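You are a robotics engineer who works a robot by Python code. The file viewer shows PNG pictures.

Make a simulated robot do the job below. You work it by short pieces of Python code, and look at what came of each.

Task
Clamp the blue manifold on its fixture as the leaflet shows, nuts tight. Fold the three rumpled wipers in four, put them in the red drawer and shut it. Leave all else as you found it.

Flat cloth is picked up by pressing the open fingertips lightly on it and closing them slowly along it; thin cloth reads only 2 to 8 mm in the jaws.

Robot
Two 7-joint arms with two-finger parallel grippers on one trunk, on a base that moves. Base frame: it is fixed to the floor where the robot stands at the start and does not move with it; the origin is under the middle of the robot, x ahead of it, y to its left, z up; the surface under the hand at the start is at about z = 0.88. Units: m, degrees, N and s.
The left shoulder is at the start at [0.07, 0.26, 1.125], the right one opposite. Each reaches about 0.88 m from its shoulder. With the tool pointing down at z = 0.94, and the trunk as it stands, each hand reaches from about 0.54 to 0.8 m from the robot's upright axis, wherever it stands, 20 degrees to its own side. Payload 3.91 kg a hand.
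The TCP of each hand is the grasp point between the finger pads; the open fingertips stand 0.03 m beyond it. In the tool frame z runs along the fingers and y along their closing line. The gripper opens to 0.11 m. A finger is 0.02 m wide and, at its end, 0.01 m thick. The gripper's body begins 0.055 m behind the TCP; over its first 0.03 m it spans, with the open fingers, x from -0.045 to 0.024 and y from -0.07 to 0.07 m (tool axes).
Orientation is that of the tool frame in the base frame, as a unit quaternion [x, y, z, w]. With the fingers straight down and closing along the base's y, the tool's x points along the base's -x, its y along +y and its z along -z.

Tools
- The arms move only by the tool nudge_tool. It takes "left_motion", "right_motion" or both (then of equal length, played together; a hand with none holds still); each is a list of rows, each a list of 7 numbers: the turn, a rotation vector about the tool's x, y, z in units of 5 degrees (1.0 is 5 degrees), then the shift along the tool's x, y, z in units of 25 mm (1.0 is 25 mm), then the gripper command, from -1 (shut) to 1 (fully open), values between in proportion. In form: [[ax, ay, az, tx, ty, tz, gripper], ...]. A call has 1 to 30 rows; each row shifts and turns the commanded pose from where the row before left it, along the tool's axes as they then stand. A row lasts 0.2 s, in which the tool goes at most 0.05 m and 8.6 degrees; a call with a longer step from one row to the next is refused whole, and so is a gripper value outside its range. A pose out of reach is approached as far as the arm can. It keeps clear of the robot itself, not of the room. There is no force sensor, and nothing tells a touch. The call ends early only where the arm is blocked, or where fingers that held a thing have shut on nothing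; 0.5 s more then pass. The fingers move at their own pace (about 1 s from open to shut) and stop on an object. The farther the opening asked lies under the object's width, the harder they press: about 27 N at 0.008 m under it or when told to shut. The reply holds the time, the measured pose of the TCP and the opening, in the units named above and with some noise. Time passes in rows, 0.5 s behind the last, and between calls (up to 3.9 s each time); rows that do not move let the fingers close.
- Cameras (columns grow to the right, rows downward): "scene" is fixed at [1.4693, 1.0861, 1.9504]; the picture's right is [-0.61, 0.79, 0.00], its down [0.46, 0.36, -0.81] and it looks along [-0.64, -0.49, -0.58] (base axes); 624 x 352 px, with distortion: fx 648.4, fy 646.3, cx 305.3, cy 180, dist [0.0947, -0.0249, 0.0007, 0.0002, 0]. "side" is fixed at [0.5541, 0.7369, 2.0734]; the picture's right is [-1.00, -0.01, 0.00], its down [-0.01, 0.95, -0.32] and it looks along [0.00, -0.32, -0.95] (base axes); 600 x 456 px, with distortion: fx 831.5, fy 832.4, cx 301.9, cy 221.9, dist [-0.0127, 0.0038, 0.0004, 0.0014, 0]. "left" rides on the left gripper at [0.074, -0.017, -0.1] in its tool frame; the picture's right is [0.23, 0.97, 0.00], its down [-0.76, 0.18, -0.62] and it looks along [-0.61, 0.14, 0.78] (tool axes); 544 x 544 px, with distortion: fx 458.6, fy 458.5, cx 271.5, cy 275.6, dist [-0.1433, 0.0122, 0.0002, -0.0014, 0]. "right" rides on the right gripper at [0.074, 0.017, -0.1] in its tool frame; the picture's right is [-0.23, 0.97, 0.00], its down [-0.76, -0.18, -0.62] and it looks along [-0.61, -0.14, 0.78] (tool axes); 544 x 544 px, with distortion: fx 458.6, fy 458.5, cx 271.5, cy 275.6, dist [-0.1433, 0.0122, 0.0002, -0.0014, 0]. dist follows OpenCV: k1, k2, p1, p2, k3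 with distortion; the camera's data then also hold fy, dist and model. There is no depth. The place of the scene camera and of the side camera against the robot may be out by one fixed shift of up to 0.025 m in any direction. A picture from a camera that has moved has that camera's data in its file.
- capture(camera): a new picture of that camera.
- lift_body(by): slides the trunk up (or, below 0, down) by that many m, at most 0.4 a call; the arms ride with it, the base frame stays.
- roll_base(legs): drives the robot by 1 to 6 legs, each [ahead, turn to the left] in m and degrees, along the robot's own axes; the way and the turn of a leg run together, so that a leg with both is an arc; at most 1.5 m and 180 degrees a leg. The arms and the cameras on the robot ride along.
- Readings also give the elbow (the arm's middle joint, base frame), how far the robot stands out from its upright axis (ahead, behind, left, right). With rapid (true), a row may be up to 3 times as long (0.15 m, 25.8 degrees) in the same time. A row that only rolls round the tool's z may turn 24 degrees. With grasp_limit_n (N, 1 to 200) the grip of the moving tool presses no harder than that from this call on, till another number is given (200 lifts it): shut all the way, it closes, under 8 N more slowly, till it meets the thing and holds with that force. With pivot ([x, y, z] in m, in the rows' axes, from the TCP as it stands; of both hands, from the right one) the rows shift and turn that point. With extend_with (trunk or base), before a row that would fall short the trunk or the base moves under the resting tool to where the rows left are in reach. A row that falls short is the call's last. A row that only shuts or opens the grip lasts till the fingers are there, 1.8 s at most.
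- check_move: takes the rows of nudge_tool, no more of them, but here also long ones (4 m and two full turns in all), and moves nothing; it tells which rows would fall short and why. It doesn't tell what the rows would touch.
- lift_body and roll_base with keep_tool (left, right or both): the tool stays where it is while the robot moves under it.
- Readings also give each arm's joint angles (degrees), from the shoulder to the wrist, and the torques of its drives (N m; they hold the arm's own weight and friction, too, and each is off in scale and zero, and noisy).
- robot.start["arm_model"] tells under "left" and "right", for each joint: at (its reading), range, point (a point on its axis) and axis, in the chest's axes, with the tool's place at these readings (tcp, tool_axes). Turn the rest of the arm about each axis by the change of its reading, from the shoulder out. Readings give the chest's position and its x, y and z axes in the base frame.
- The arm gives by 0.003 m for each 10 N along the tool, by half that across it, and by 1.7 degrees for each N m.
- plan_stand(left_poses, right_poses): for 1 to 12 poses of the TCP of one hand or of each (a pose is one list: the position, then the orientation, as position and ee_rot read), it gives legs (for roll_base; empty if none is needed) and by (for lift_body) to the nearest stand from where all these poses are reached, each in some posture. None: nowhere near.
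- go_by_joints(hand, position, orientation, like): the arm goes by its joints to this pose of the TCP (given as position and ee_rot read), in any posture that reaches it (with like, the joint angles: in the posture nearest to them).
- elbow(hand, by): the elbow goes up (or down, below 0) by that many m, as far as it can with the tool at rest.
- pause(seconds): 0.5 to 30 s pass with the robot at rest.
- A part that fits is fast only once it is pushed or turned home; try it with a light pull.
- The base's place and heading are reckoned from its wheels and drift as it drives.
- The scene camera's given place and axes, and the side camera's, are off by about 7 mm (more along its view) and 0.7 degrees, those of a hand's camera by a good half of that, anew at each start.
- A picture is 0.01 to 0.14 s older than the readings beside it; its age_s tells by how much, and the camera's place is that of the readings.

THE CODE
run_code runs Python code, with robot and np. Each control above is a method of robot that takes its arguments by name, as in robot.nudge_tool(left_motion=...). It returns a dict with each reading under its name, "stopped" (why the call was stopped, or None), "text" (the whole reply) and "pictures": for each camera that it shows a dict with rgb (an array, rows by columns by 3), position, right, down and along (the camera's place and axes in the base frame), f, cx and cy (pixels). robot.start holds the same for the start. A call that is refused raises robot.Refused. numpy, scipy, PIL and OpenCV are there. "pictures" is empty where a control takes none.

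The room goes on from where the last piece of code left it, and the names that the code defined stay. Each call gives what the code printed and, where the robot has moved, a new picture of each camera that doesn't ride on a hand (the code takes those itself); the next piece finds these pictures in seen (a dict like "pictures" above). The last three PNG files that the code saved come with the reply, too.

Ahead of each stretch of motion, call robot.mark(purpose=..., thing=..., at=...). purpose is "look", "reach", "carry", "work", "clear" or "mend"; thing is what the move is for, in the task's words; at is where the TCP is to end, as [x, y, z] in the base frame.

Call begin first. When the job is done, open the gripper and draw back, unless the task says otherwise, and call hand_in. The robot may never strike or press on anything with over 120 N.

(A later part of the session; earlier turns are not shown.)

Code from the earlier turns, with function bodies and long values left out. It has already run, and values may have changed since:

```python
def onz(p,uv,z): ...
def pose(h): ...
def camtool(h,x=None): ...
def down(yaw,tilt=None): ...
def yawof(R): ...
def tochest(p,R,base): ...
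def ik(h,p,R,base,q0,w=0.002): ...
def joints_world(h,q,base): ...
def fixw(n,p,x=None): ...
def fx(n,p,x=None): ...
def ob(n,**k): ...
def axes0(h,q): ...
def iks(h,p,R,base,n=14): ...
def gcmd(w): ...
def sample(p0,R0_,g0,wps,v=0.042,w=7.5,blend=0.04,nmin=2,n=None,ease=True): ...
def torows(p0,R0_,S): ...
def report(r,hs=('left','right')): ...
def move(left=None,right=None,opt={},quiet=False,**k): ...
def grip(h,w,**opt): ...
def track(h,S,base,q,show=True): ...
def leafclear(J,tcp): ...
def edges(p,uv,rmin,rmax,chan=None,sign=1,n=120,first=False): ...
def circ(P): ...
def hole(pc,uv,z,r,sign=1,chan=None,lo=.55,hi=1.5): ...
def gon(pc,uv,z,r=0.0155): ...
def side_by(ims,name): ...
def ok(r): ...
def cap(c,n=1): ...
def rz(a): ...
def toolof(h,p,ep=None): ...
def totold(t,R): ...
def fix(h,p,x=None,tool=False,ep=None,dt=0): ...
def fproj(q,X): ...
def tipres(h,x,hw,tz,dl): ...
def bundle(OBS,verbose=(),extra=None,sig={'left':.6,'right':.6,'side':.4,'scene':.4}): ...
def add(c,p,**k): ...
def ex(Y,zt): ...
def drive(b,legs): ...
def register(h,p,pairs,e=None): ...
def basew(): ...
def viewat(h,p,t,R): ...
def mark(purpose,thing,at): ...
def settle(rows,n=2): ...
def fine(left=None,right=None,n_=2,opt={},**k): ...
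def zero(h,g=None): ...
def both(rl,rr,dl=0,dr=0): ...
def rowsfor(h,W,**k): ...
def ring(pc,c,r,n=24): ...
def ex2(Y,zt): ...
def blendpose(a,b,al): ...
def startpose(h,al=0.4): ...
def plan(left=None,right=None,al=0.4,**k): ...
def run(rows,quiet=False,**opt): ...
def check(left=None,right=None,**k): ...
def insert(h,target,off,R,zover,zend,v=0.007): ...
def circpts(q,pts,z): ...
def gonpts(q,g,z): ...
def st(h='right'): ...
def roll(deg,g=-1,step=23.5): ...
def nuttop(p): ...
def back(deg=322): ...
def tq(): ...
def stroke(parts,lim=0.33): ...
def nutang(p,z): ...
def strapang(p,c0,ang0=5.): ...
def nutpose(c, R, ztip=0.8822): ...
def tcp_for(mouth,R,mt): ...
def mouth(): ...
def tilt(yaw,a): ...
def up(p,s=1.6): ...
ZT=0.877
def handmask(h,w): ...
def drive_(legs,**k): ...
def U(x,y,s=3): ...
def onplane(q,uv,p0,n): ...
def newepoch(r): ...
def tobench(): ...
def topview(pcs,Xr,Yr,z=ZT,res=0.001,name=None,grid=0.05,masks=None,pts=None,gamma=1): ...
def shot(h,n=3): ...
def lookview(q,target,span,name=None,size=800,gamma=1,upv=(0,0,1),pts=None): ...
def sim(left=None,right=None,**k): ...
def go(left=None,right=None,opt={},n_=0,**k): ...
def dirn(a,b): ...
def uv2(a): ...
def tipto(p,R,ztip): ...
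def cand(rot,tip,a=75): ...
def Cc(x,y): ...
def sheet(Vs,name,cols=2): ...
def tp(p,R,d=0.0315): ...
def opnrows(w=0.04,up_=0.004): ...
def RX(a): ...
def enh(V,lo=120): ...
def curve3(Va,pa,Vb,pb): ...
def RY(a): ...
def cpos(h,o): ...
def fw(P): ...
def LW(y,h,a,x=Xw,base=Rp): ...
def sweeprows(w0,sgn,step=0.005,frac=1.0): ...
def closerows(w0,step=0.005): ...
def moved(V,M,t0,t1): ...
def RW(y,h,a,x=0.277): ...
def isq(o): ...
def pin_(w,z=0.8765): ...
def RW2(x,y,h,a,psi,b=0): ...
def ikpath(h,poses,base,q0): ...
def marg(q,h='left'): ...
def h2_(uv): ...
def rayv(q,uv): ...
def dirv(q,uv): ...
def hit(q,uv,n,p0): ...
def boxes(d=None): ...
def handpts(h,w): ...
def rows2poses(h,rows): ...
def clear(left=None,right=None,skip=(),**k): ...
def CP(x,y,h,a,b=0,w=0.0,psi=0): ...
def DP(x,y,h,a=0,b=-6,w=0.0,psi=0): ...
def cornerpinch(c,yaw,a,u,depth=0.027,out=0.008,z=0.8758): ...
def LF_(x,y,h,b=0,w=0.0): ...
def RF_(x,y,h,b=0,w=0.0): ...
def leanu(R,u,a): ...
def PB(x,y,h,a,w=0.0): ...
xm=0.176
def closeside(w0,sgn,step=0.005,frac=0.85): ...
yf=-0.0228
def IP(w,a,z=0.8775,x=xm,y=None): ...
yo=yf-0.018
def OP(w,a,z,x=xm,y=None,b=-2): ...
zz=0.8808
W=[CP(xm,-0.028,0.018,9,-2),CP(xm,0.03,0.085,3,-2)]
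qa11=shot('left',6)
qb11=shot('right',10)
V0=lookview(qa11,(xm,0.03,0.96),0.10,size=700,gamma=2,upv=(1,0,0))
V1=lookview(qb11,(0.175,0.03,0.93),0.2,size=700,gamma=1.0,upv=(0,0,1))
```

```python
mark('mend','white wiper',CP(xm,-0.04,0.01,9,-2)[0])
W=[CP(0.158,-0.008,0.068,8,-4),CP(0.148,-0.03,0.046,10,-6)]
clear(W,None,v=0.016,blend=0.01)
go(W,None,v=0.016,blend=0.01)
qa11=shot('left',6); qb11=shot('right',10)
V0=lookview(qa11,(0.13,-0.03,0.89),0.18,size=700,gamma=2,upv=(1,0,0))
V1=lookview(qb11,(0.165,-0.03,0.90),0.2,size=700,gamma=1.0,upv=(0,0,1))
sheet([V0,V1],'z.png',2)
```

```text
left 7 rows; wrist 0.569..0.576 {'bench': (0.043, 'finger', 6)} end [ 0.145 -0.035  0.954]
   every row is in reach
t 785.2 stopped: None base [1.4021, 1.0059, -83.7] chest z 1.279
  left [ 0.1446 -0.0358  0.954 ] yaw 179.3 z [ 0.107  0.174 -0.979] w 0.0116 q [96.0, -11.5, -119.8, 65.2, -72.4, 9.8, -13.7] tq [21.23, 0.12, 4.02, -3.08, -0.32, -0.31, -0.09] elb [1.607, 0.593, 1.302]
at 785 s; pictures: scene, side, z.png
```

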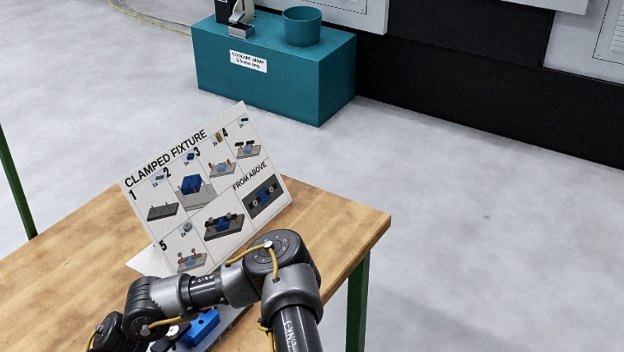

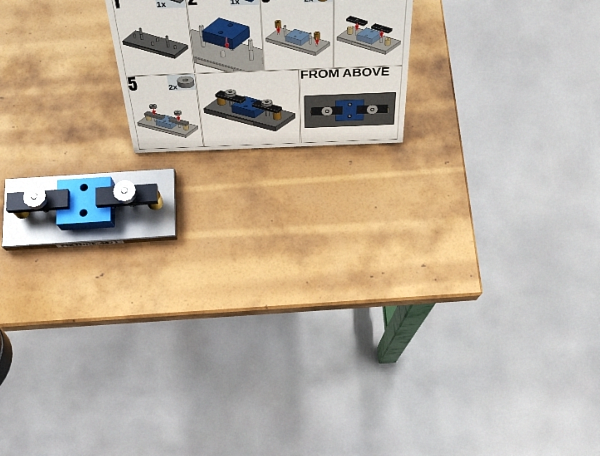

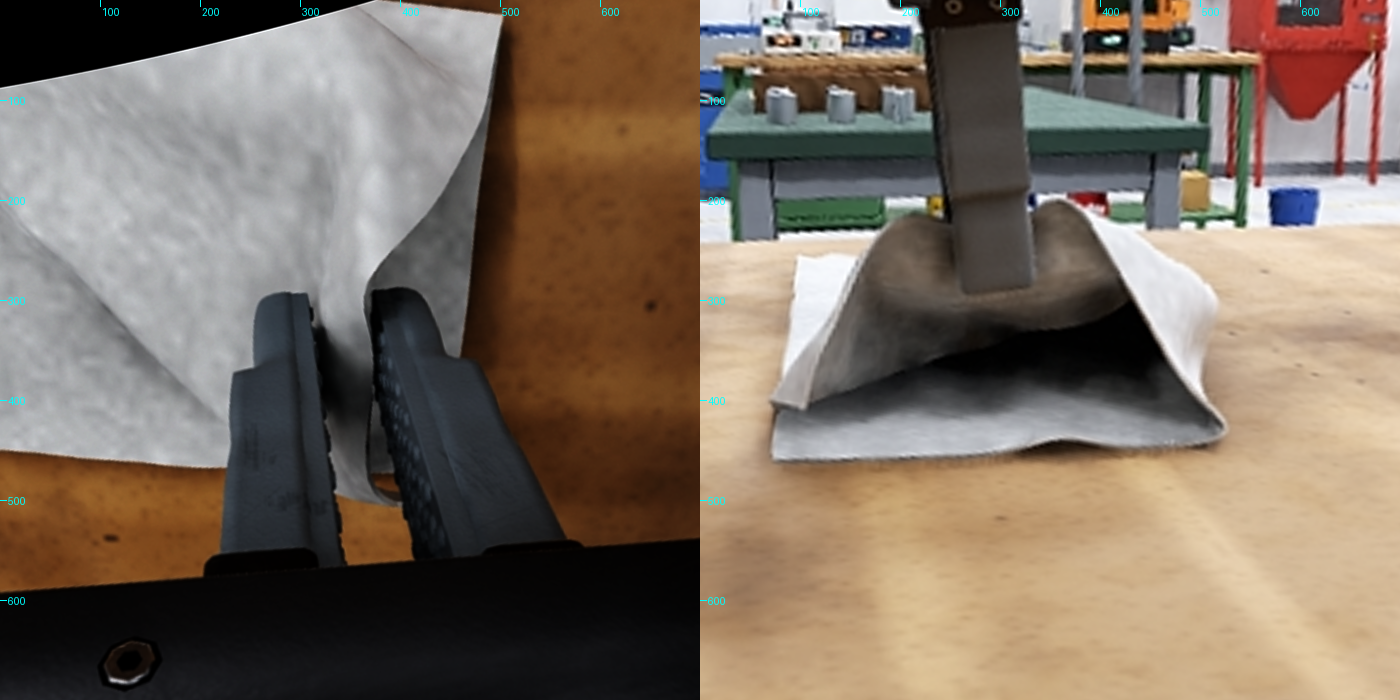

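```python
W=[CP(0.166,-0.036,0.030,10,-4),CP(0.180,-0.041,0.013,10,-3)]
go(W,None,v=0.012,blend=0.006)
go([CP(0.180,-0.046,0.016,10,-3,0.032),CP(0.177,-0.044,0.035,3,-2,0.039)],None,v=0.008,blend=0.003)
qa11=shot('left',6); qb11=shot('right',10)
V1=lookview(qb11,(0.175,-0.05,0.885),0.19,size=900,gamma=1.3,upv=(0,0,1),name='z.png')
topview([qa11],(0.06,0.26),(-0.12,0.08),z=0.881,res=0.0003,name='wl.png',grid=0.02,gamma=3)
```

```text
t 786.8 stopped: None base [1.4021, 1.0059, -83.8] chest z 1.279
  left [ 0.1776 -0.0471  0.9209] yaw 179.3 z [ 0.056  0.176 -0.983] w 0.0116 q [89.4, -21.0, -130.4, 38.9, -70.4, 22.6, -27.3] tq [22.37, -0.5, 1.99, -4.26, -0.3, -0.3, -0.09] elb [1.549, 0.607, 1.255]
t 788.2 stopped: None base [1.4021, 1.0059, -83.8] chest z 1.279
  left [ 0.1756 -0.045   0.9433] yaw 179.8 z [ 0.036  0.052 -0.998] w 0.0391 q [92.8, -12.5, -120.8, 50.8, -68.4, 18.5, -24.5] tq [23.03, -0.18, 3.49, -3.53, -0.23, -0.19, -0.09] elb [1.601, 0.593, 1.281]
at 788 s; pictures: scene, side, z.png, wl.png
```

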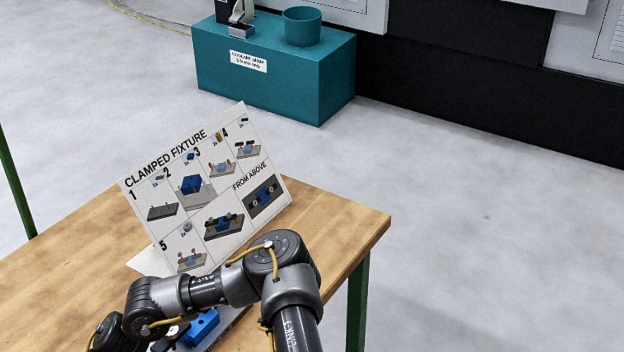

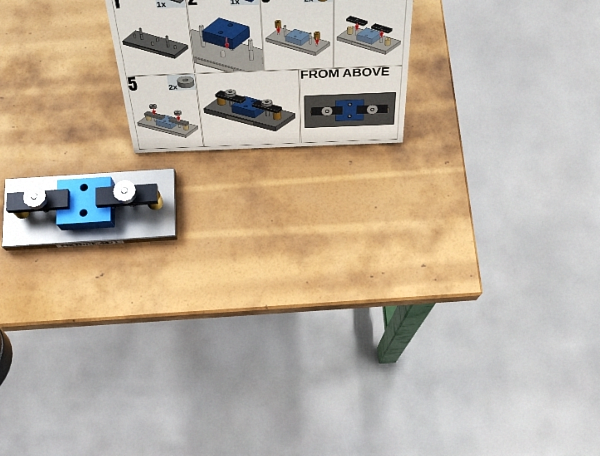

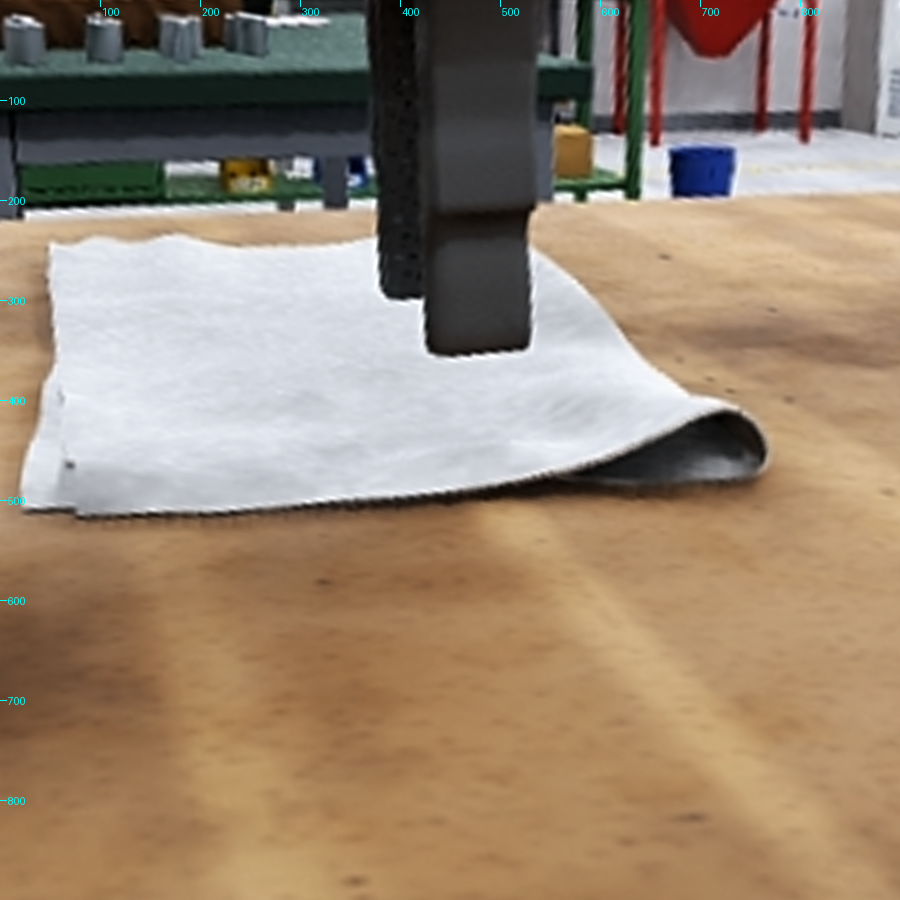

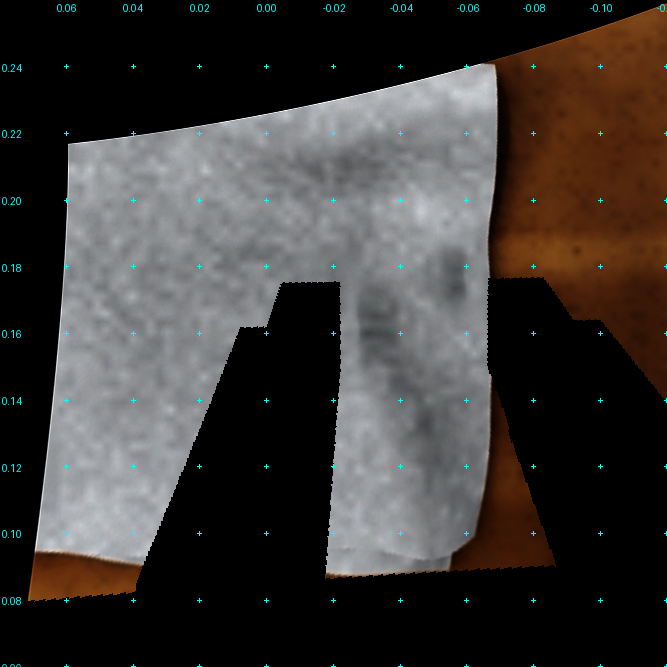

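```python
import inspect
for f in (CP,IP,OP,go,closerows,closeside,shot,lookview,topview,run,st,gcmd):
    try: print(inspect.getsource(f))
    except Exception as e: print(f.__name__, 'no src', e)
ql=shot('left','l0'); qr=shot('right','r0')
print(st('left'),st('right'))
```

```text
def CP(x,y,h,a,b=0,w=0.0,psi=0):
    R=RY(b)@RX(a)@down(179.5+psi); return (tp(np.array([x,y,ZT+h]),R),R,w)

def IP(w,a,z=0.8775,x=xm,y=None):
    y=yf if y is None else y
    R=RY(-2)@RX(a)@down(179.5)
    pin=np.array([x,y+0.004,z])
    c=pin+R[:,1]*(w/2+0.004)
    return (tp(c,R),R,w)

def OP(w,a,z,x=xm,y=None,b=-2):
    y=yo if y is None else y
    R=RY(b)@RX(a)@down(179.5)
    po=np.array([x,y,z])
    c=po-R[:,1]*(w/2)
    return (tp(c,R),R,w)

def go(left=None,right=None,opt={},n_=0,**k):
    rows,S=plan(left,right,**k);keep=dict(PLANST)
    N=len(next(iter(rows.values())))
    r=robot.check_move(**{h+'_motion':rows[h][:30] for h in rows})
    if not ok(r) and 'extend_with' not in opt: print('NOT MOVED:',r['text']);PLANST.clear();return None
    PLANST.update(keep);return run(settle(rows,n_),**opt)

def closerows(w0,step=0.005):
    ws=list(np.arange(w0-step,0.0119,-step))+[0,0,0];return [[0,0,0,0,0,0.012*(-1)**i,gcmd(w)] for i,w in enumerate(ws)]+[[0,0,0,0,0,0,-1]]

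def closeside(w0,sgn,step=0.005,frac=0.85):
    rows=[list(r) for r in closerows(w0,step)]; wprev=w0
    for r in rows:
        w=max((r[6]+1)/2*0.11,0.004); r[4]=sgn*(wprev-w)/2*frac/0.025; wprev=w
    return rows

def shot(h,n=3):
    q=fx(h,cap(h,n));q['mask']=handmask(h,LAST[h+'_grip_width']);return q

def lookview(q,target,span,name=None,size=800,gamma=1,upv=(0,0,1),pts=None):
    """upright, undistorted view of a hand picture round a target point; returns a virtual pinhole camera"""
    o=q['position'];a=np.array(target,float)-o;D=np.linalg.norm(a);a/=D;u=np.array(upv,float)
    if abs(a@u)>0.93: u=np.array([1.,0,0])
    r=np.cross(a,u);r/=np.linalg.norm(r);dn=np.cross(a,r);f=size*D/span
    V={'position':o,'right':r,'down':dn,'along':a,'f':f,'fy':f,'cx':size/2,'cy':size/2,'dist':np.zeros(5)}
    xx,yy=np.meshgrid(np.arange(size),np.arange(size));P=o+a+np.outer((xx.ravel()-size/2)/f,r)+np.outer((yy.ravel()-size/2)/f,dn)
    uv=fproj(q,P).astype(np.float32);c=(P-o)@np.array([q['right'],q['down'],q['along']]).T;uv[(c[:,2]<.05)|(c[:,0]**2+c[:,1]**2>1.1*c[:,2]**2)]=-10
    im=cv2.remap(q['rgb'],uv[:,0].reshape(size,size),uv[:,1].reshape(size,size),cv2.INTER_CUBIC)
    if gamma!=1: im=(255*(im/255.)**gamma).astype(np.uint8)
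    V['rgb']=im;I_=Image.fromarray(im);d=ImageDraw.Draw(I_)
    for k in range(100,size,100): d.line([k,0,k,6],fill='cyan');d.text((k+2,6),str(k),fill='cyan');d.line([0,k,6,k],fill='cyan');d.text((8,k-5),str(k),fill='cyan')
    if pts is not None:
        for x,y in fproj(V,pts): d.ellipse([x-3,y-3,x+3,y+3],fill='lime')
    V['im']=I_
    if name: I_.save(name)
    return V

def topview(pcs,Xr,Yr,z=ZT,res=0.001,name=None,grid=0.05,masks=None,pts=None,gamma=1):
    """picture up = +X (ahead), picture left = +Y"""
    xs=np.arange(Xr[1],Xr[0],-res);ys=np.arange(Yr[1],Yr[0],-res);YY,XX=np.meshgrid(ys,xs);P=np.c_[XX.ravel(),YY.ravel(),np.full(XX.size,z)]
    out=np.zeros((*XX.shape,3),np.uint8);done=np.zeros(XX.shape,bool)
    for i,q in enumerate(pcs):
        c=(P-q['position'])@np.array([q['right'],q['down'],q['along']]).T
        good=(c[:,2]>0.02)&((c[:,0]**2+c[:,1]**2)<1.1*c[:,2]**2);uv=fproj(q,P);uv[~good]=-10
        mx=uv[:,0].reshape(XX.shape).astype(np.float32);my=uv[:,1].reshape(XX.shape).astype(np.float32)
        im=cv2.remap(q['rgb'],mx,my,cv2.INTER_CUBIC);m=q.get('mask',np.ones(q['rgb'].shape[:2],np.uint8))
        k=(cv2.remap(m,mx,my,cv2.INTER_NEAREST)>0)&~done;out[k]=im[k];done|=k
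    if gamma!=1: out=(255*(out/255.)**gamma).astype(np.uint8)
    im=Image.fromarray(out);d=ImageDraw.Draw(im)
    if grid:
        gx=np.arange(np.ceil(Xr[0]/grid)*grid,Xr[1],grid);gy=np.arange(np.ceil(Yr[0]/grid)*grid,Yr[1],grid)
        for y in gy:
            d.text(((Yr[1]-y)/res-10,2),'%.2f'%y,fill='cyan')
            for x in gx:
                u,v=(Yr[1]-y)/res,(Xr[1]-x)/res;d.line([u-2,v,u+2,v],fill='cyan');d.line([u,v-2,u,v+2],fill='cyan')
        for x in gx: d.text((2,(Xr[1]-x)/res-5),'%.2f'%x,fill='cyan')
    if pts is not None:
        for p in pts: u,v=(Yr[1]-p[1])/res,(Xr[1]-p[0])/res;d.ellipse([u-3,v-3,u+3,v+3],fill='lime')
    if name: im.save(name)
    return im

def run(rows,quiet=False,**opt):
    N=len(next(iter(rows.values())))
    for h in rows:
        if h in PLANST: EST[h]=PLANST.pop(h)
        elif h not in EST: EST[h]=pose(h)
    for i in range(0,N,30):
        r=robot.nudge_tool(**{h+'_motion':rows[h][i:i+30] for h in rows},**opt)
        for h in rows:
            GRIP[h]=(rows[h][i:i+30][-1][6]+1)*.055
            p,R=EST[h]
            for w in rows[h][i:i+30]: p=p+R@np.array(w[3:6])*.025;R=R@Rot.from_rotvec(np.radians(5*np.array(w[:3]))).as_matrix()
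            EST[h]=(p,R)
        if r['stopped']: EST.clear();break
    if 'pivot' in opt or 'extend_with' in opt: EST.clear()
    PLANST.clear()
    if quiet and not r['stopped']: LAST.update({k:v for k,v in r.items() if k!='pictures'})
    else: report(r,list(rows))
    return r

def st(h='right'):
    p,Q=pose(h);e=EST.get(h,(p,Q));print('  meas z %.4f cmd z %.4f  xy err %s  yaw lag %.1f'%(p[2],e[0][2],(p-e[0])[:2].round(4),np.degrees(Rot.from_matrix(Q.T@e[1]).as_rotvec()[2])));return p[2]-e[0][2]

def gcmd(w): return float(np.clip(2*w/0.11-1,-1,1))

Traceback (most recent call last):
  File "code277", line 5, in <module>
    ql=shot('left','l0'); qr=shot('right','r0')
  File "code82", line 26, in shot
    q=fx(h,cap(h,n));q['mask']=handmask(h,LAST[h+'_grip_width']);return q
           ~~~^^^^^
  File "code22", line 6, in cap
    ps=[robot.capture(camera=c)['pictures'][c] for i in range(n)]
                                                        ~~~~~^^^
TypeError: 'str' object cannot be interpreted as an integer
at 788 s; pictures: none, as the robot has not moved
```

```python
ql=shot('left'); qr=shot('right')
print(pose('left'),pose('right'))
V1=lookview(qr,(0.17,-0.05,ZT+0.005),0.22,'a.png',size=900)
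V2=lookview(ql,(0.17,0.06,ZT+0.005),0.40,'b.png',size=900)
topview([ql],(0.03,0.33),(-0.15,0.30),z=ZT+0.004,res=0.0005,name='c.png',grid=0.025)
```

```text
(array([ 0.1756, -0.045 ,  0.9433]), array([[ 0.9994, -0.0017,  0.0356],
       [-0.0036, -0.9986,  0.0519],
       [ 0.0355, -0.052 , -0.998 ]])) (array([ 0.1296, -0.3005,  0.9853]), array([[-0.0878, -0.9907,  0.1036],
       [-0.6366,  0.1358,  0.7592],
       [-0.7662,  0.0007, -0.6426]]))
at 788 s; pictures: a.png, b.png, c.png
```

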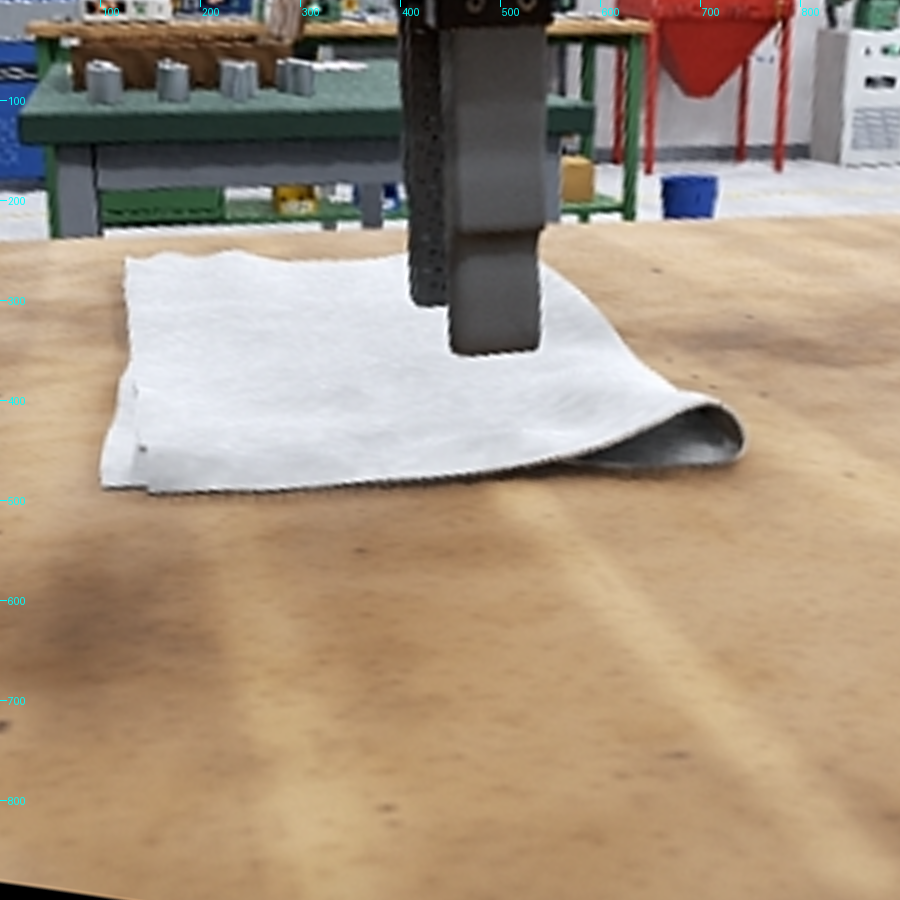

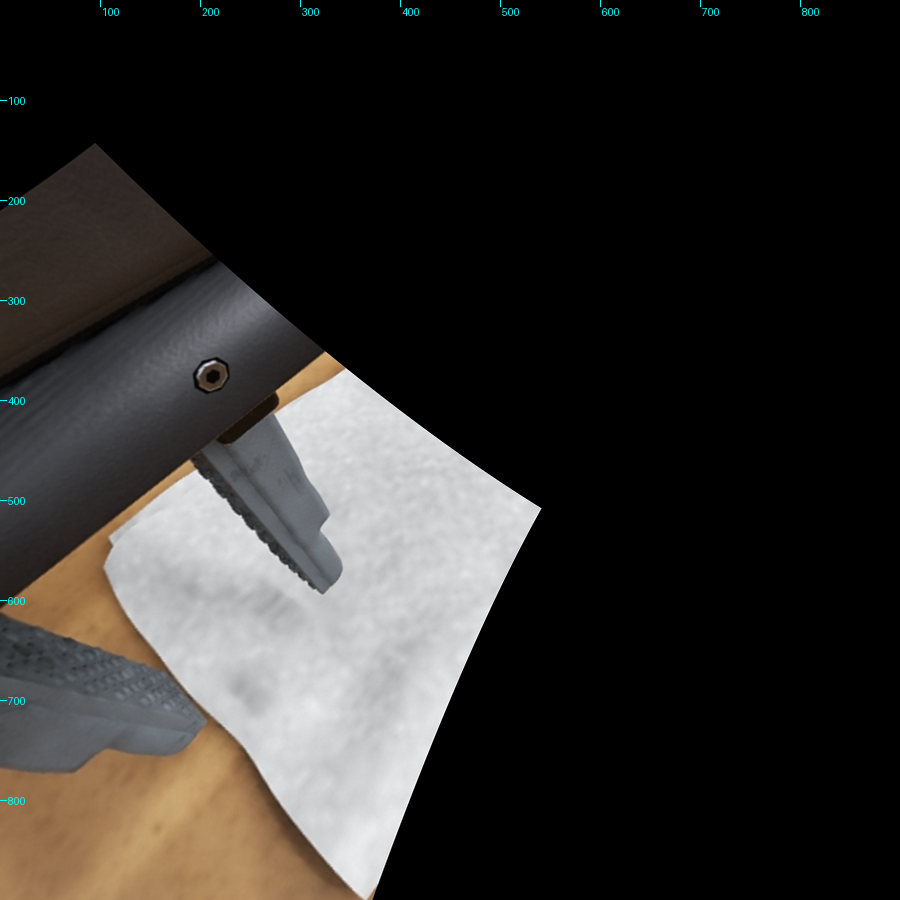

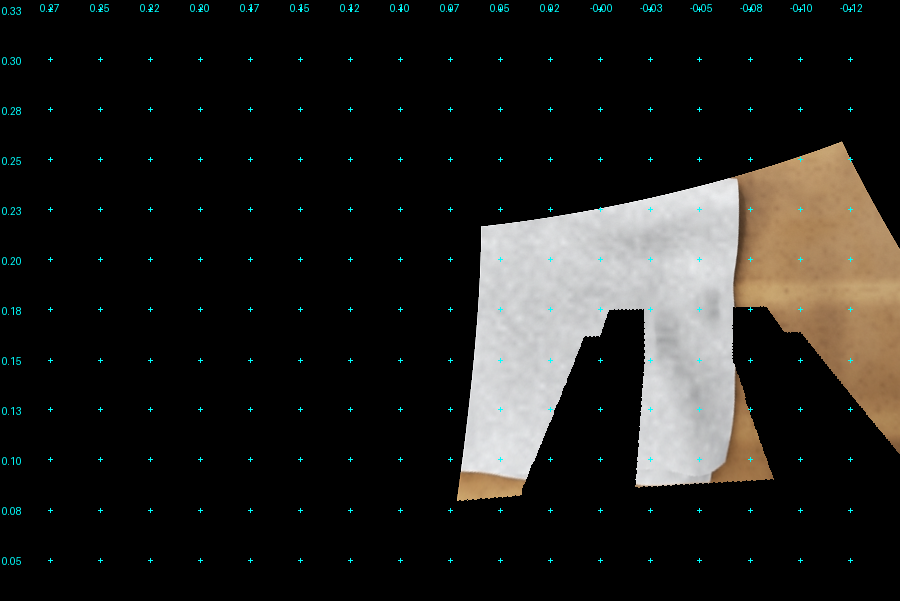

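```python
V1=lookview(qr,(0.18,-0.06,ZT+0.005),0.17,'a.png',size=1200,gamma=0.8)
V0=lookview(qr,(0.17,-0.05,ZT+0.005),0.22,None,size=900)
for uv in [(103,488),(146,489),(148,493),(300,489),(450,478),(540,464),(575,464),(620,470),(680,468),(730,464)]:
    print(uv,np.round(onz(V0,uv,ZT+0.001),4))
print(yf,yo,xm)
```

```text
(103, 488) [ 0.0868 -0.0511  0.878 ]
(146, 489) [ 0.0966 -0.054   0.878 ]
(148, 493) [ 0.097  -0.0572  0.878 ]
(300, 489) [ 0.1318 -0.0613  0.878 ]
(450, 478) [ 0.1679 -0.06    0.878 ]
(540, 464) [ 0.192  -0.0531  0.878 ]
(575, 464) [ 0.2004 -0.0549  0.878 ]
(620, 470) [ 0.2097 -0.062   0.878 ]
(680, 468) [ 0.2245 -0.0634  0.878 ]
(730, 464) [ 0.2377 -0.0627  0.878 ]
-0.0228 -0.0408 0.176
at 788 s; pictures: a.png
```

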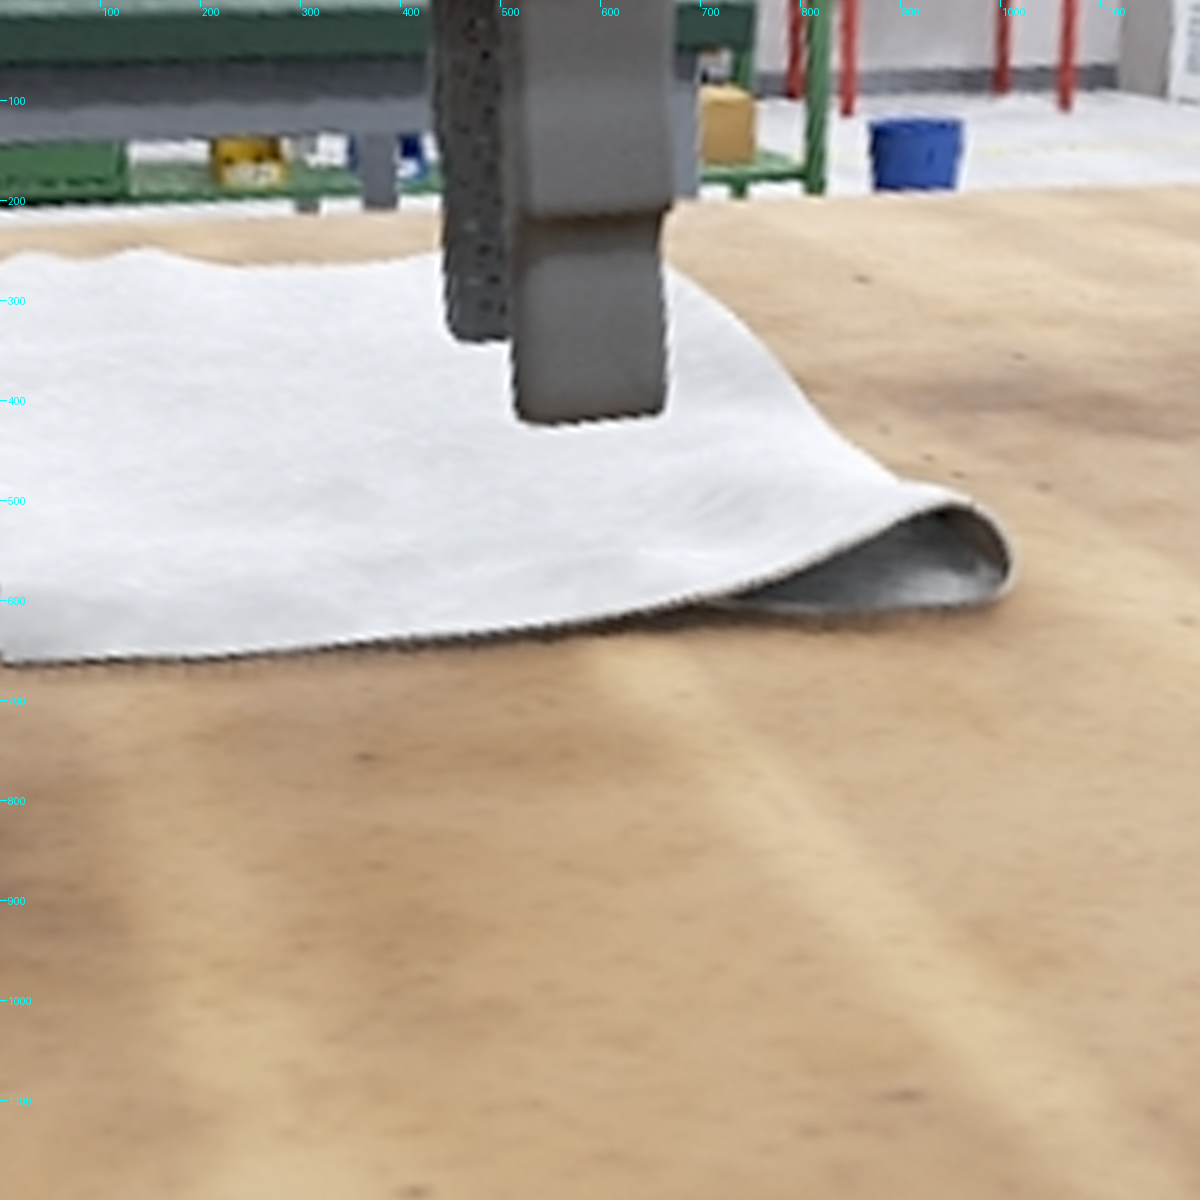

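```python
yf=-0.004; xm=0.174
def IP2(w,dz=0.0023,z=0.8775):
    a=np.degrees(np.arcsin(dz/(w+0.004))); return IP(w,a,z=z,x=xm)
w1=[IP2(0.072,z=0.895),IP2(0.072)]
print([np.round(w[0],4) for w in w1])
mark('reach','white wiper',w1[-1][0])
r=go(left=w1,v=0.08)
st('left')
ql=shot('left'); qr=shot('right')
V1=lookview(qr,(0.175,-0.05,ZT+0.01),0.2,'a.png',size=900)
V2=lookview(ql,(0.174,-0.04,ZT+0.005),0.16,'b.png',size=800,upv=(-1,0,0.3))
```

```text
[array([ 0.1726, -0.0409,  0.9252]), array([ 0.1726, -0.0409,  0.9077])]
t 789.1 stopped: None base [1.4021, 1.0059, -83.7] chest z 1.2792
  left [ 0.1726 -0.0401  0.911 ] yaw 179.4 z [ 0.034  0.026 -0.999] w 0.0719 q [89.3, -11.2, -121.2, 50.6, -65.2, 16.4, -25.3] tq [18.71, -1.26, 3.01, -1.92, 0.15, 0.01, -0.12] elb [1.609, 0.592, 1.259]
  meas z 0.9110 cmd z 0.9077  xy err [0.     0.0008]  yaw lag -0.1
at 789 s; pictures: scene, side, a.png, b.png
```

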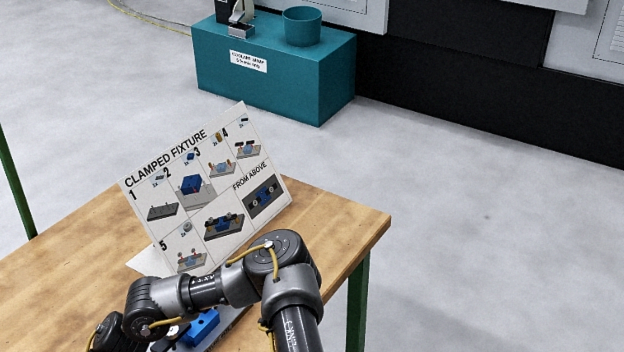

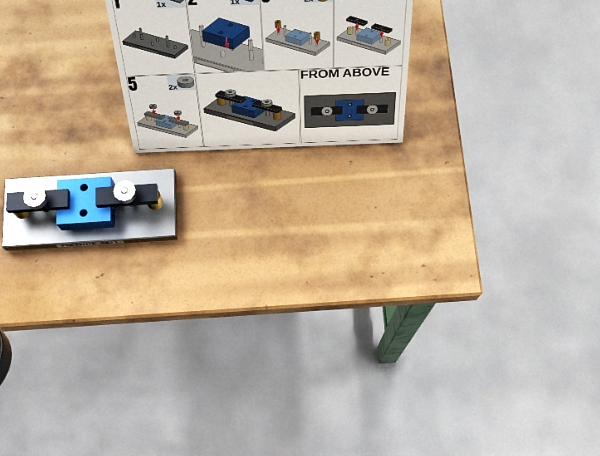

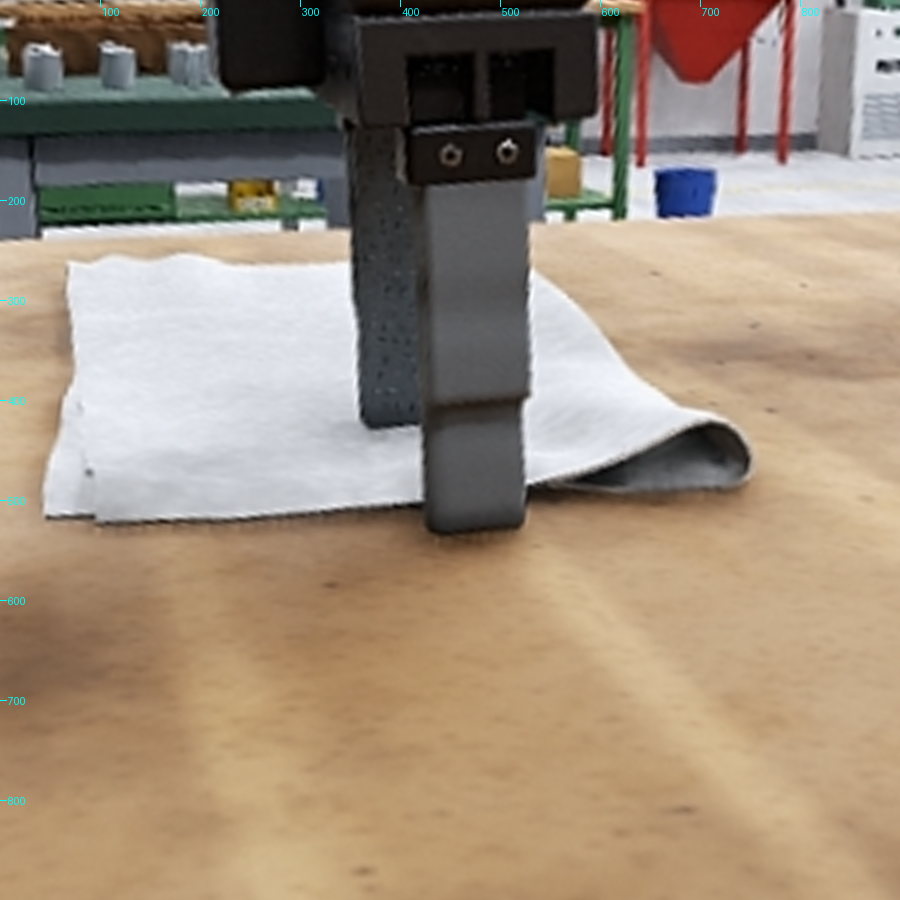

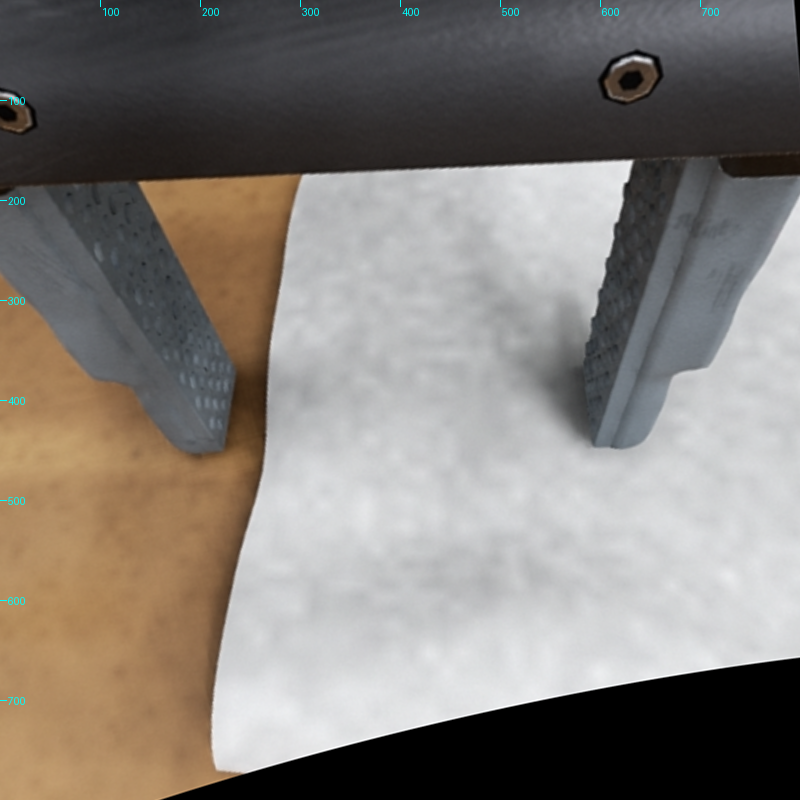

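```python
ws=[0.066,0.060,0.054,0.048,0.042,0.036]
wp=[IP2(w,z=0.8785) for w in ws]
mark('reach','white wiper',wp[-1][0])
r=go(left=wp,v=0.015,al=0)
st('left')
ql=shot('left'); qr=shot('right')
V1=lookview(qr,(0.175,-0.04,ZT+0.01),0.2,'a.png',size=900)
V2=lookview(ql,(0.174,-0.03,ZT+0.005),0.16,'b.png',size=800,upv=(-1,0,0.3))
```

```text
t 790.3 stopped: None base [1.4021, 1.0059, -83.8] chest z 1.279
  left [ 0.1722 -0.0268  0.9111] yaw 179.2 z [ 0.033  0.044 -0.998] w 0.0351 q [89.8, -9.4, -121.1, 53.3, -65.7, 15.2, -25.1] tq [19.89, 1.74, 1.17, -2.78, -1.41, -0.59, -0.18] elb [1.621, 0.59, 1.262]
  meas z 0.9111 cmd z 0.9087  xy err [-0.0005 -0.003 ]  yaw lag -0.3
at 790 s; pictures: scene, side, a.png, b.png
```

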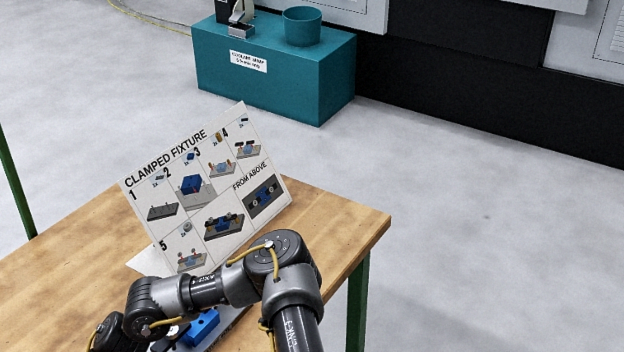

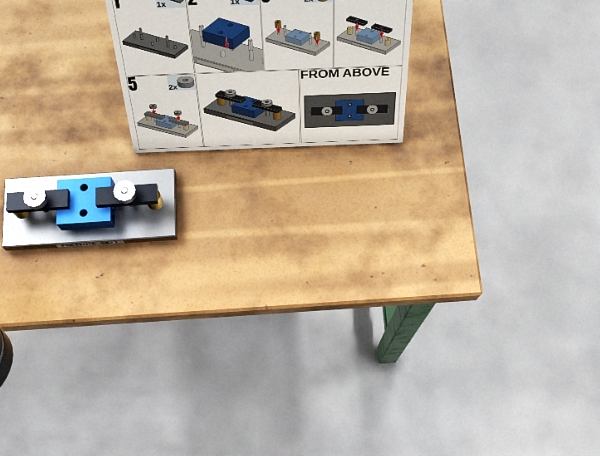

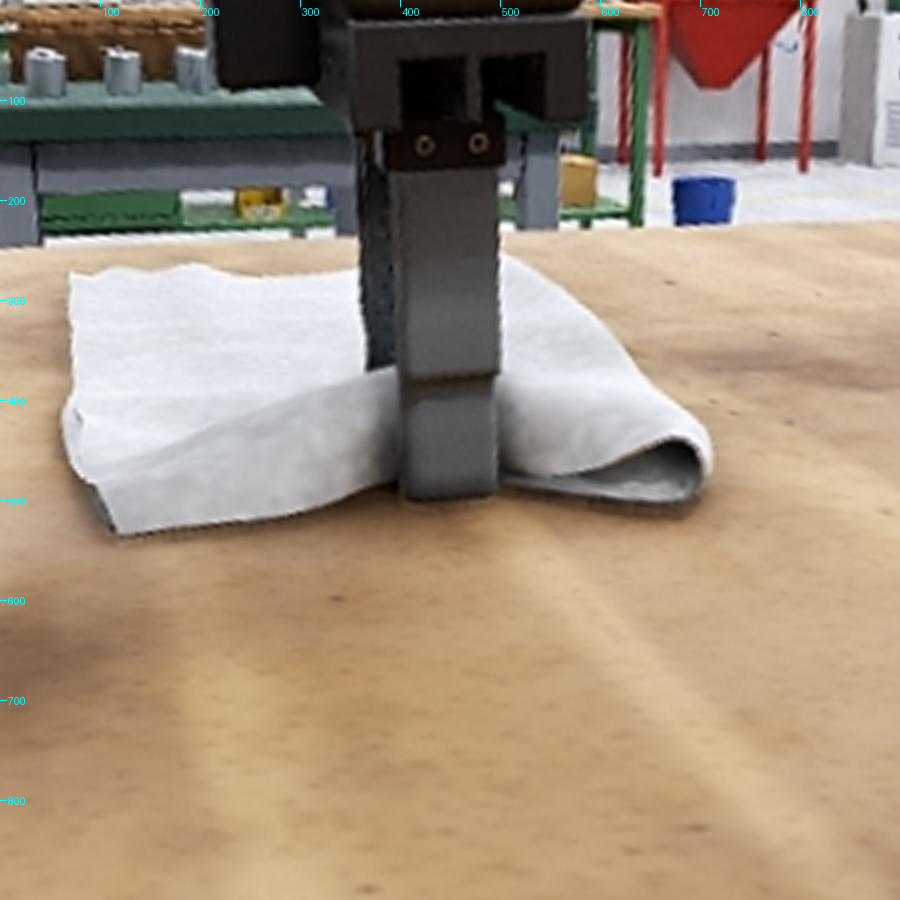

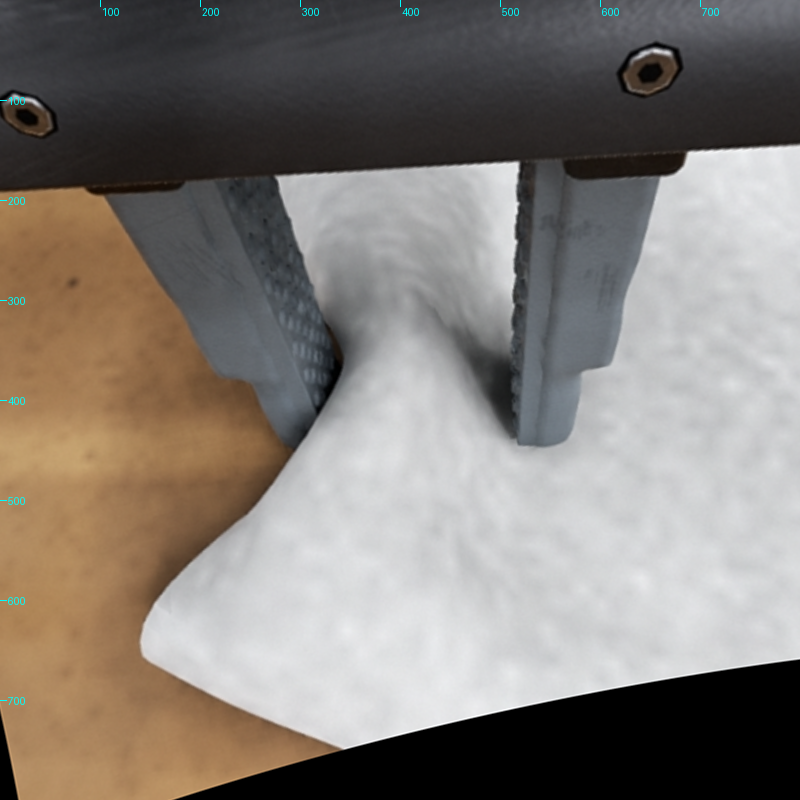

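```python
ws=[0.030,0.024,0.018,0.013]
wp=[IP(w,4,z=0.8792,x=xm) for w in ws]
last=IP(0.006,4,z=0.8792,x=xm); wp.append((last[0],last[1],0.0))
r=go(left=wp,v=0.015,al=0,n_=3)
st('left')
ql=shot('left'); qr=shot('right')
V1=lookview(qr,(0.175,-0.03,ZT+0.01),0.2,'a.png',size=900)
V2=lookview(ql,(0.174,-0.01,ZT+0.005),0.14,'b.png',size=800,upv=(-1,0,0.3))
```

```text
t 791.9 stopped: None base [1.4021, 1.0059, -83.7] chest z 1.279
  left [ 0.173  -0.0085  0.9116] yaw 179.5 z [ 0.036  0.071 -0.997] w 0.0041 q [90.2, -7.7, -121.3, 55.3, -66.5, 14.1, -24.9] tq [21.03, -1.2, 3.08, -3.24, -0.12, -0.17, -0.14] elb [1.632, 0.589, 1.265]
  meas z 0.9116 cmd z 0.9101  xy err [0.0002 0.0007]  yaw lag -0.0
at 792 s; pictures: scene, side, a.png, b.png
```

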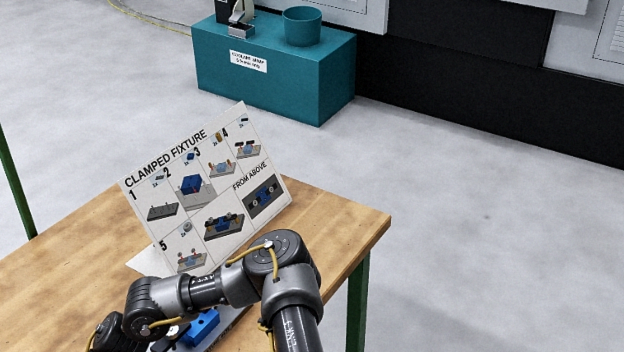

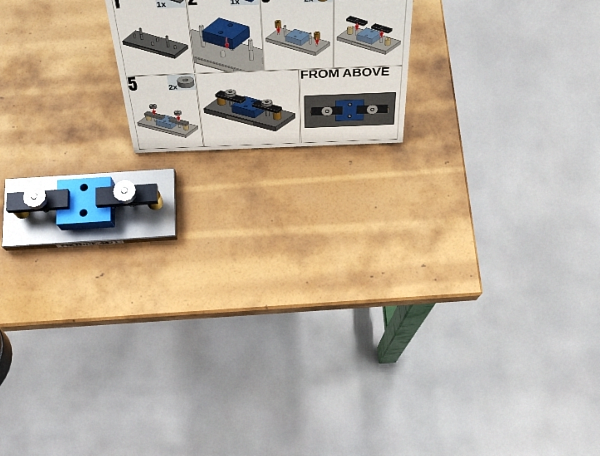

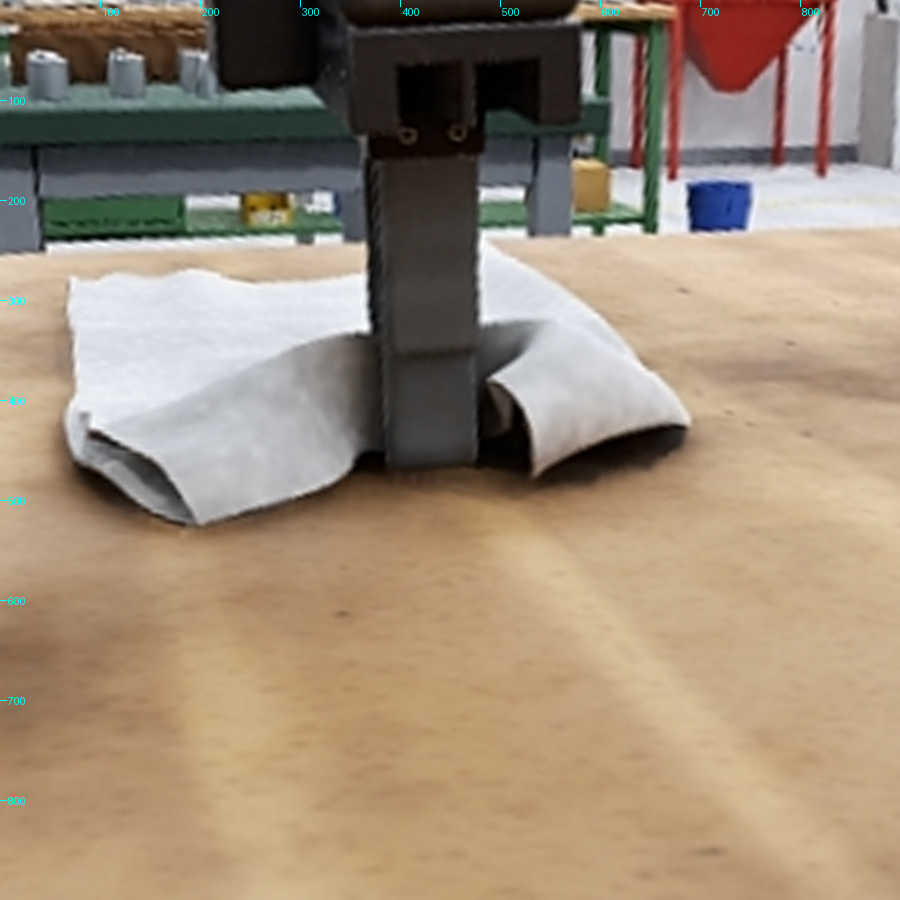

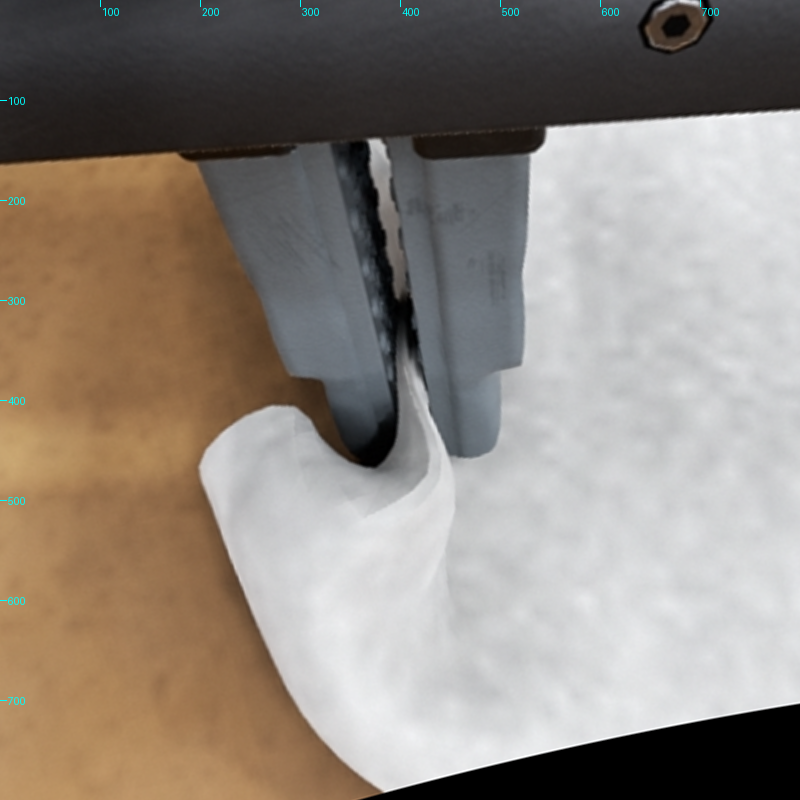

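```python
wp=[CP(0.173,0.012,0.028,0,-2),CP(0.172,0.05,0.068,-6,-2),CP(0.171,0.100,0.102,-14,-2)]
mark('work','white wiper',wp[-1][0])
r=go(left=wp,v=0.09,al=0)
ql=shot('left'); qr=shot('right')
V1=lookview(qr,(0.172,0.08,ZT+0.05),0.26,'a.png',size=900)
V2=lookview(ql,(0.172,0.11,ZT+0.05),0.24,'b.png',size=800,upv=(-1,0,0.3))
```

```text
t 793.4 stopped: None base [1.4021, 1.0059, -83.8] chest z 1.28
  left [0.1705 0.1078 1.0094] yaw 179.5 z [ 0.033 -0.246 -0.969] w 0.0041 q [99.4, 23.2, -111.4, 82.7, -59.8, 16.3, -28.9] tq [22.03, -1.82, 5.83, -2.82, 0.38, 0.09, -0.13] elb [1.829, 0.627, 1.327]
at 794 s; pictures: scene, side, a.png, b.png
```

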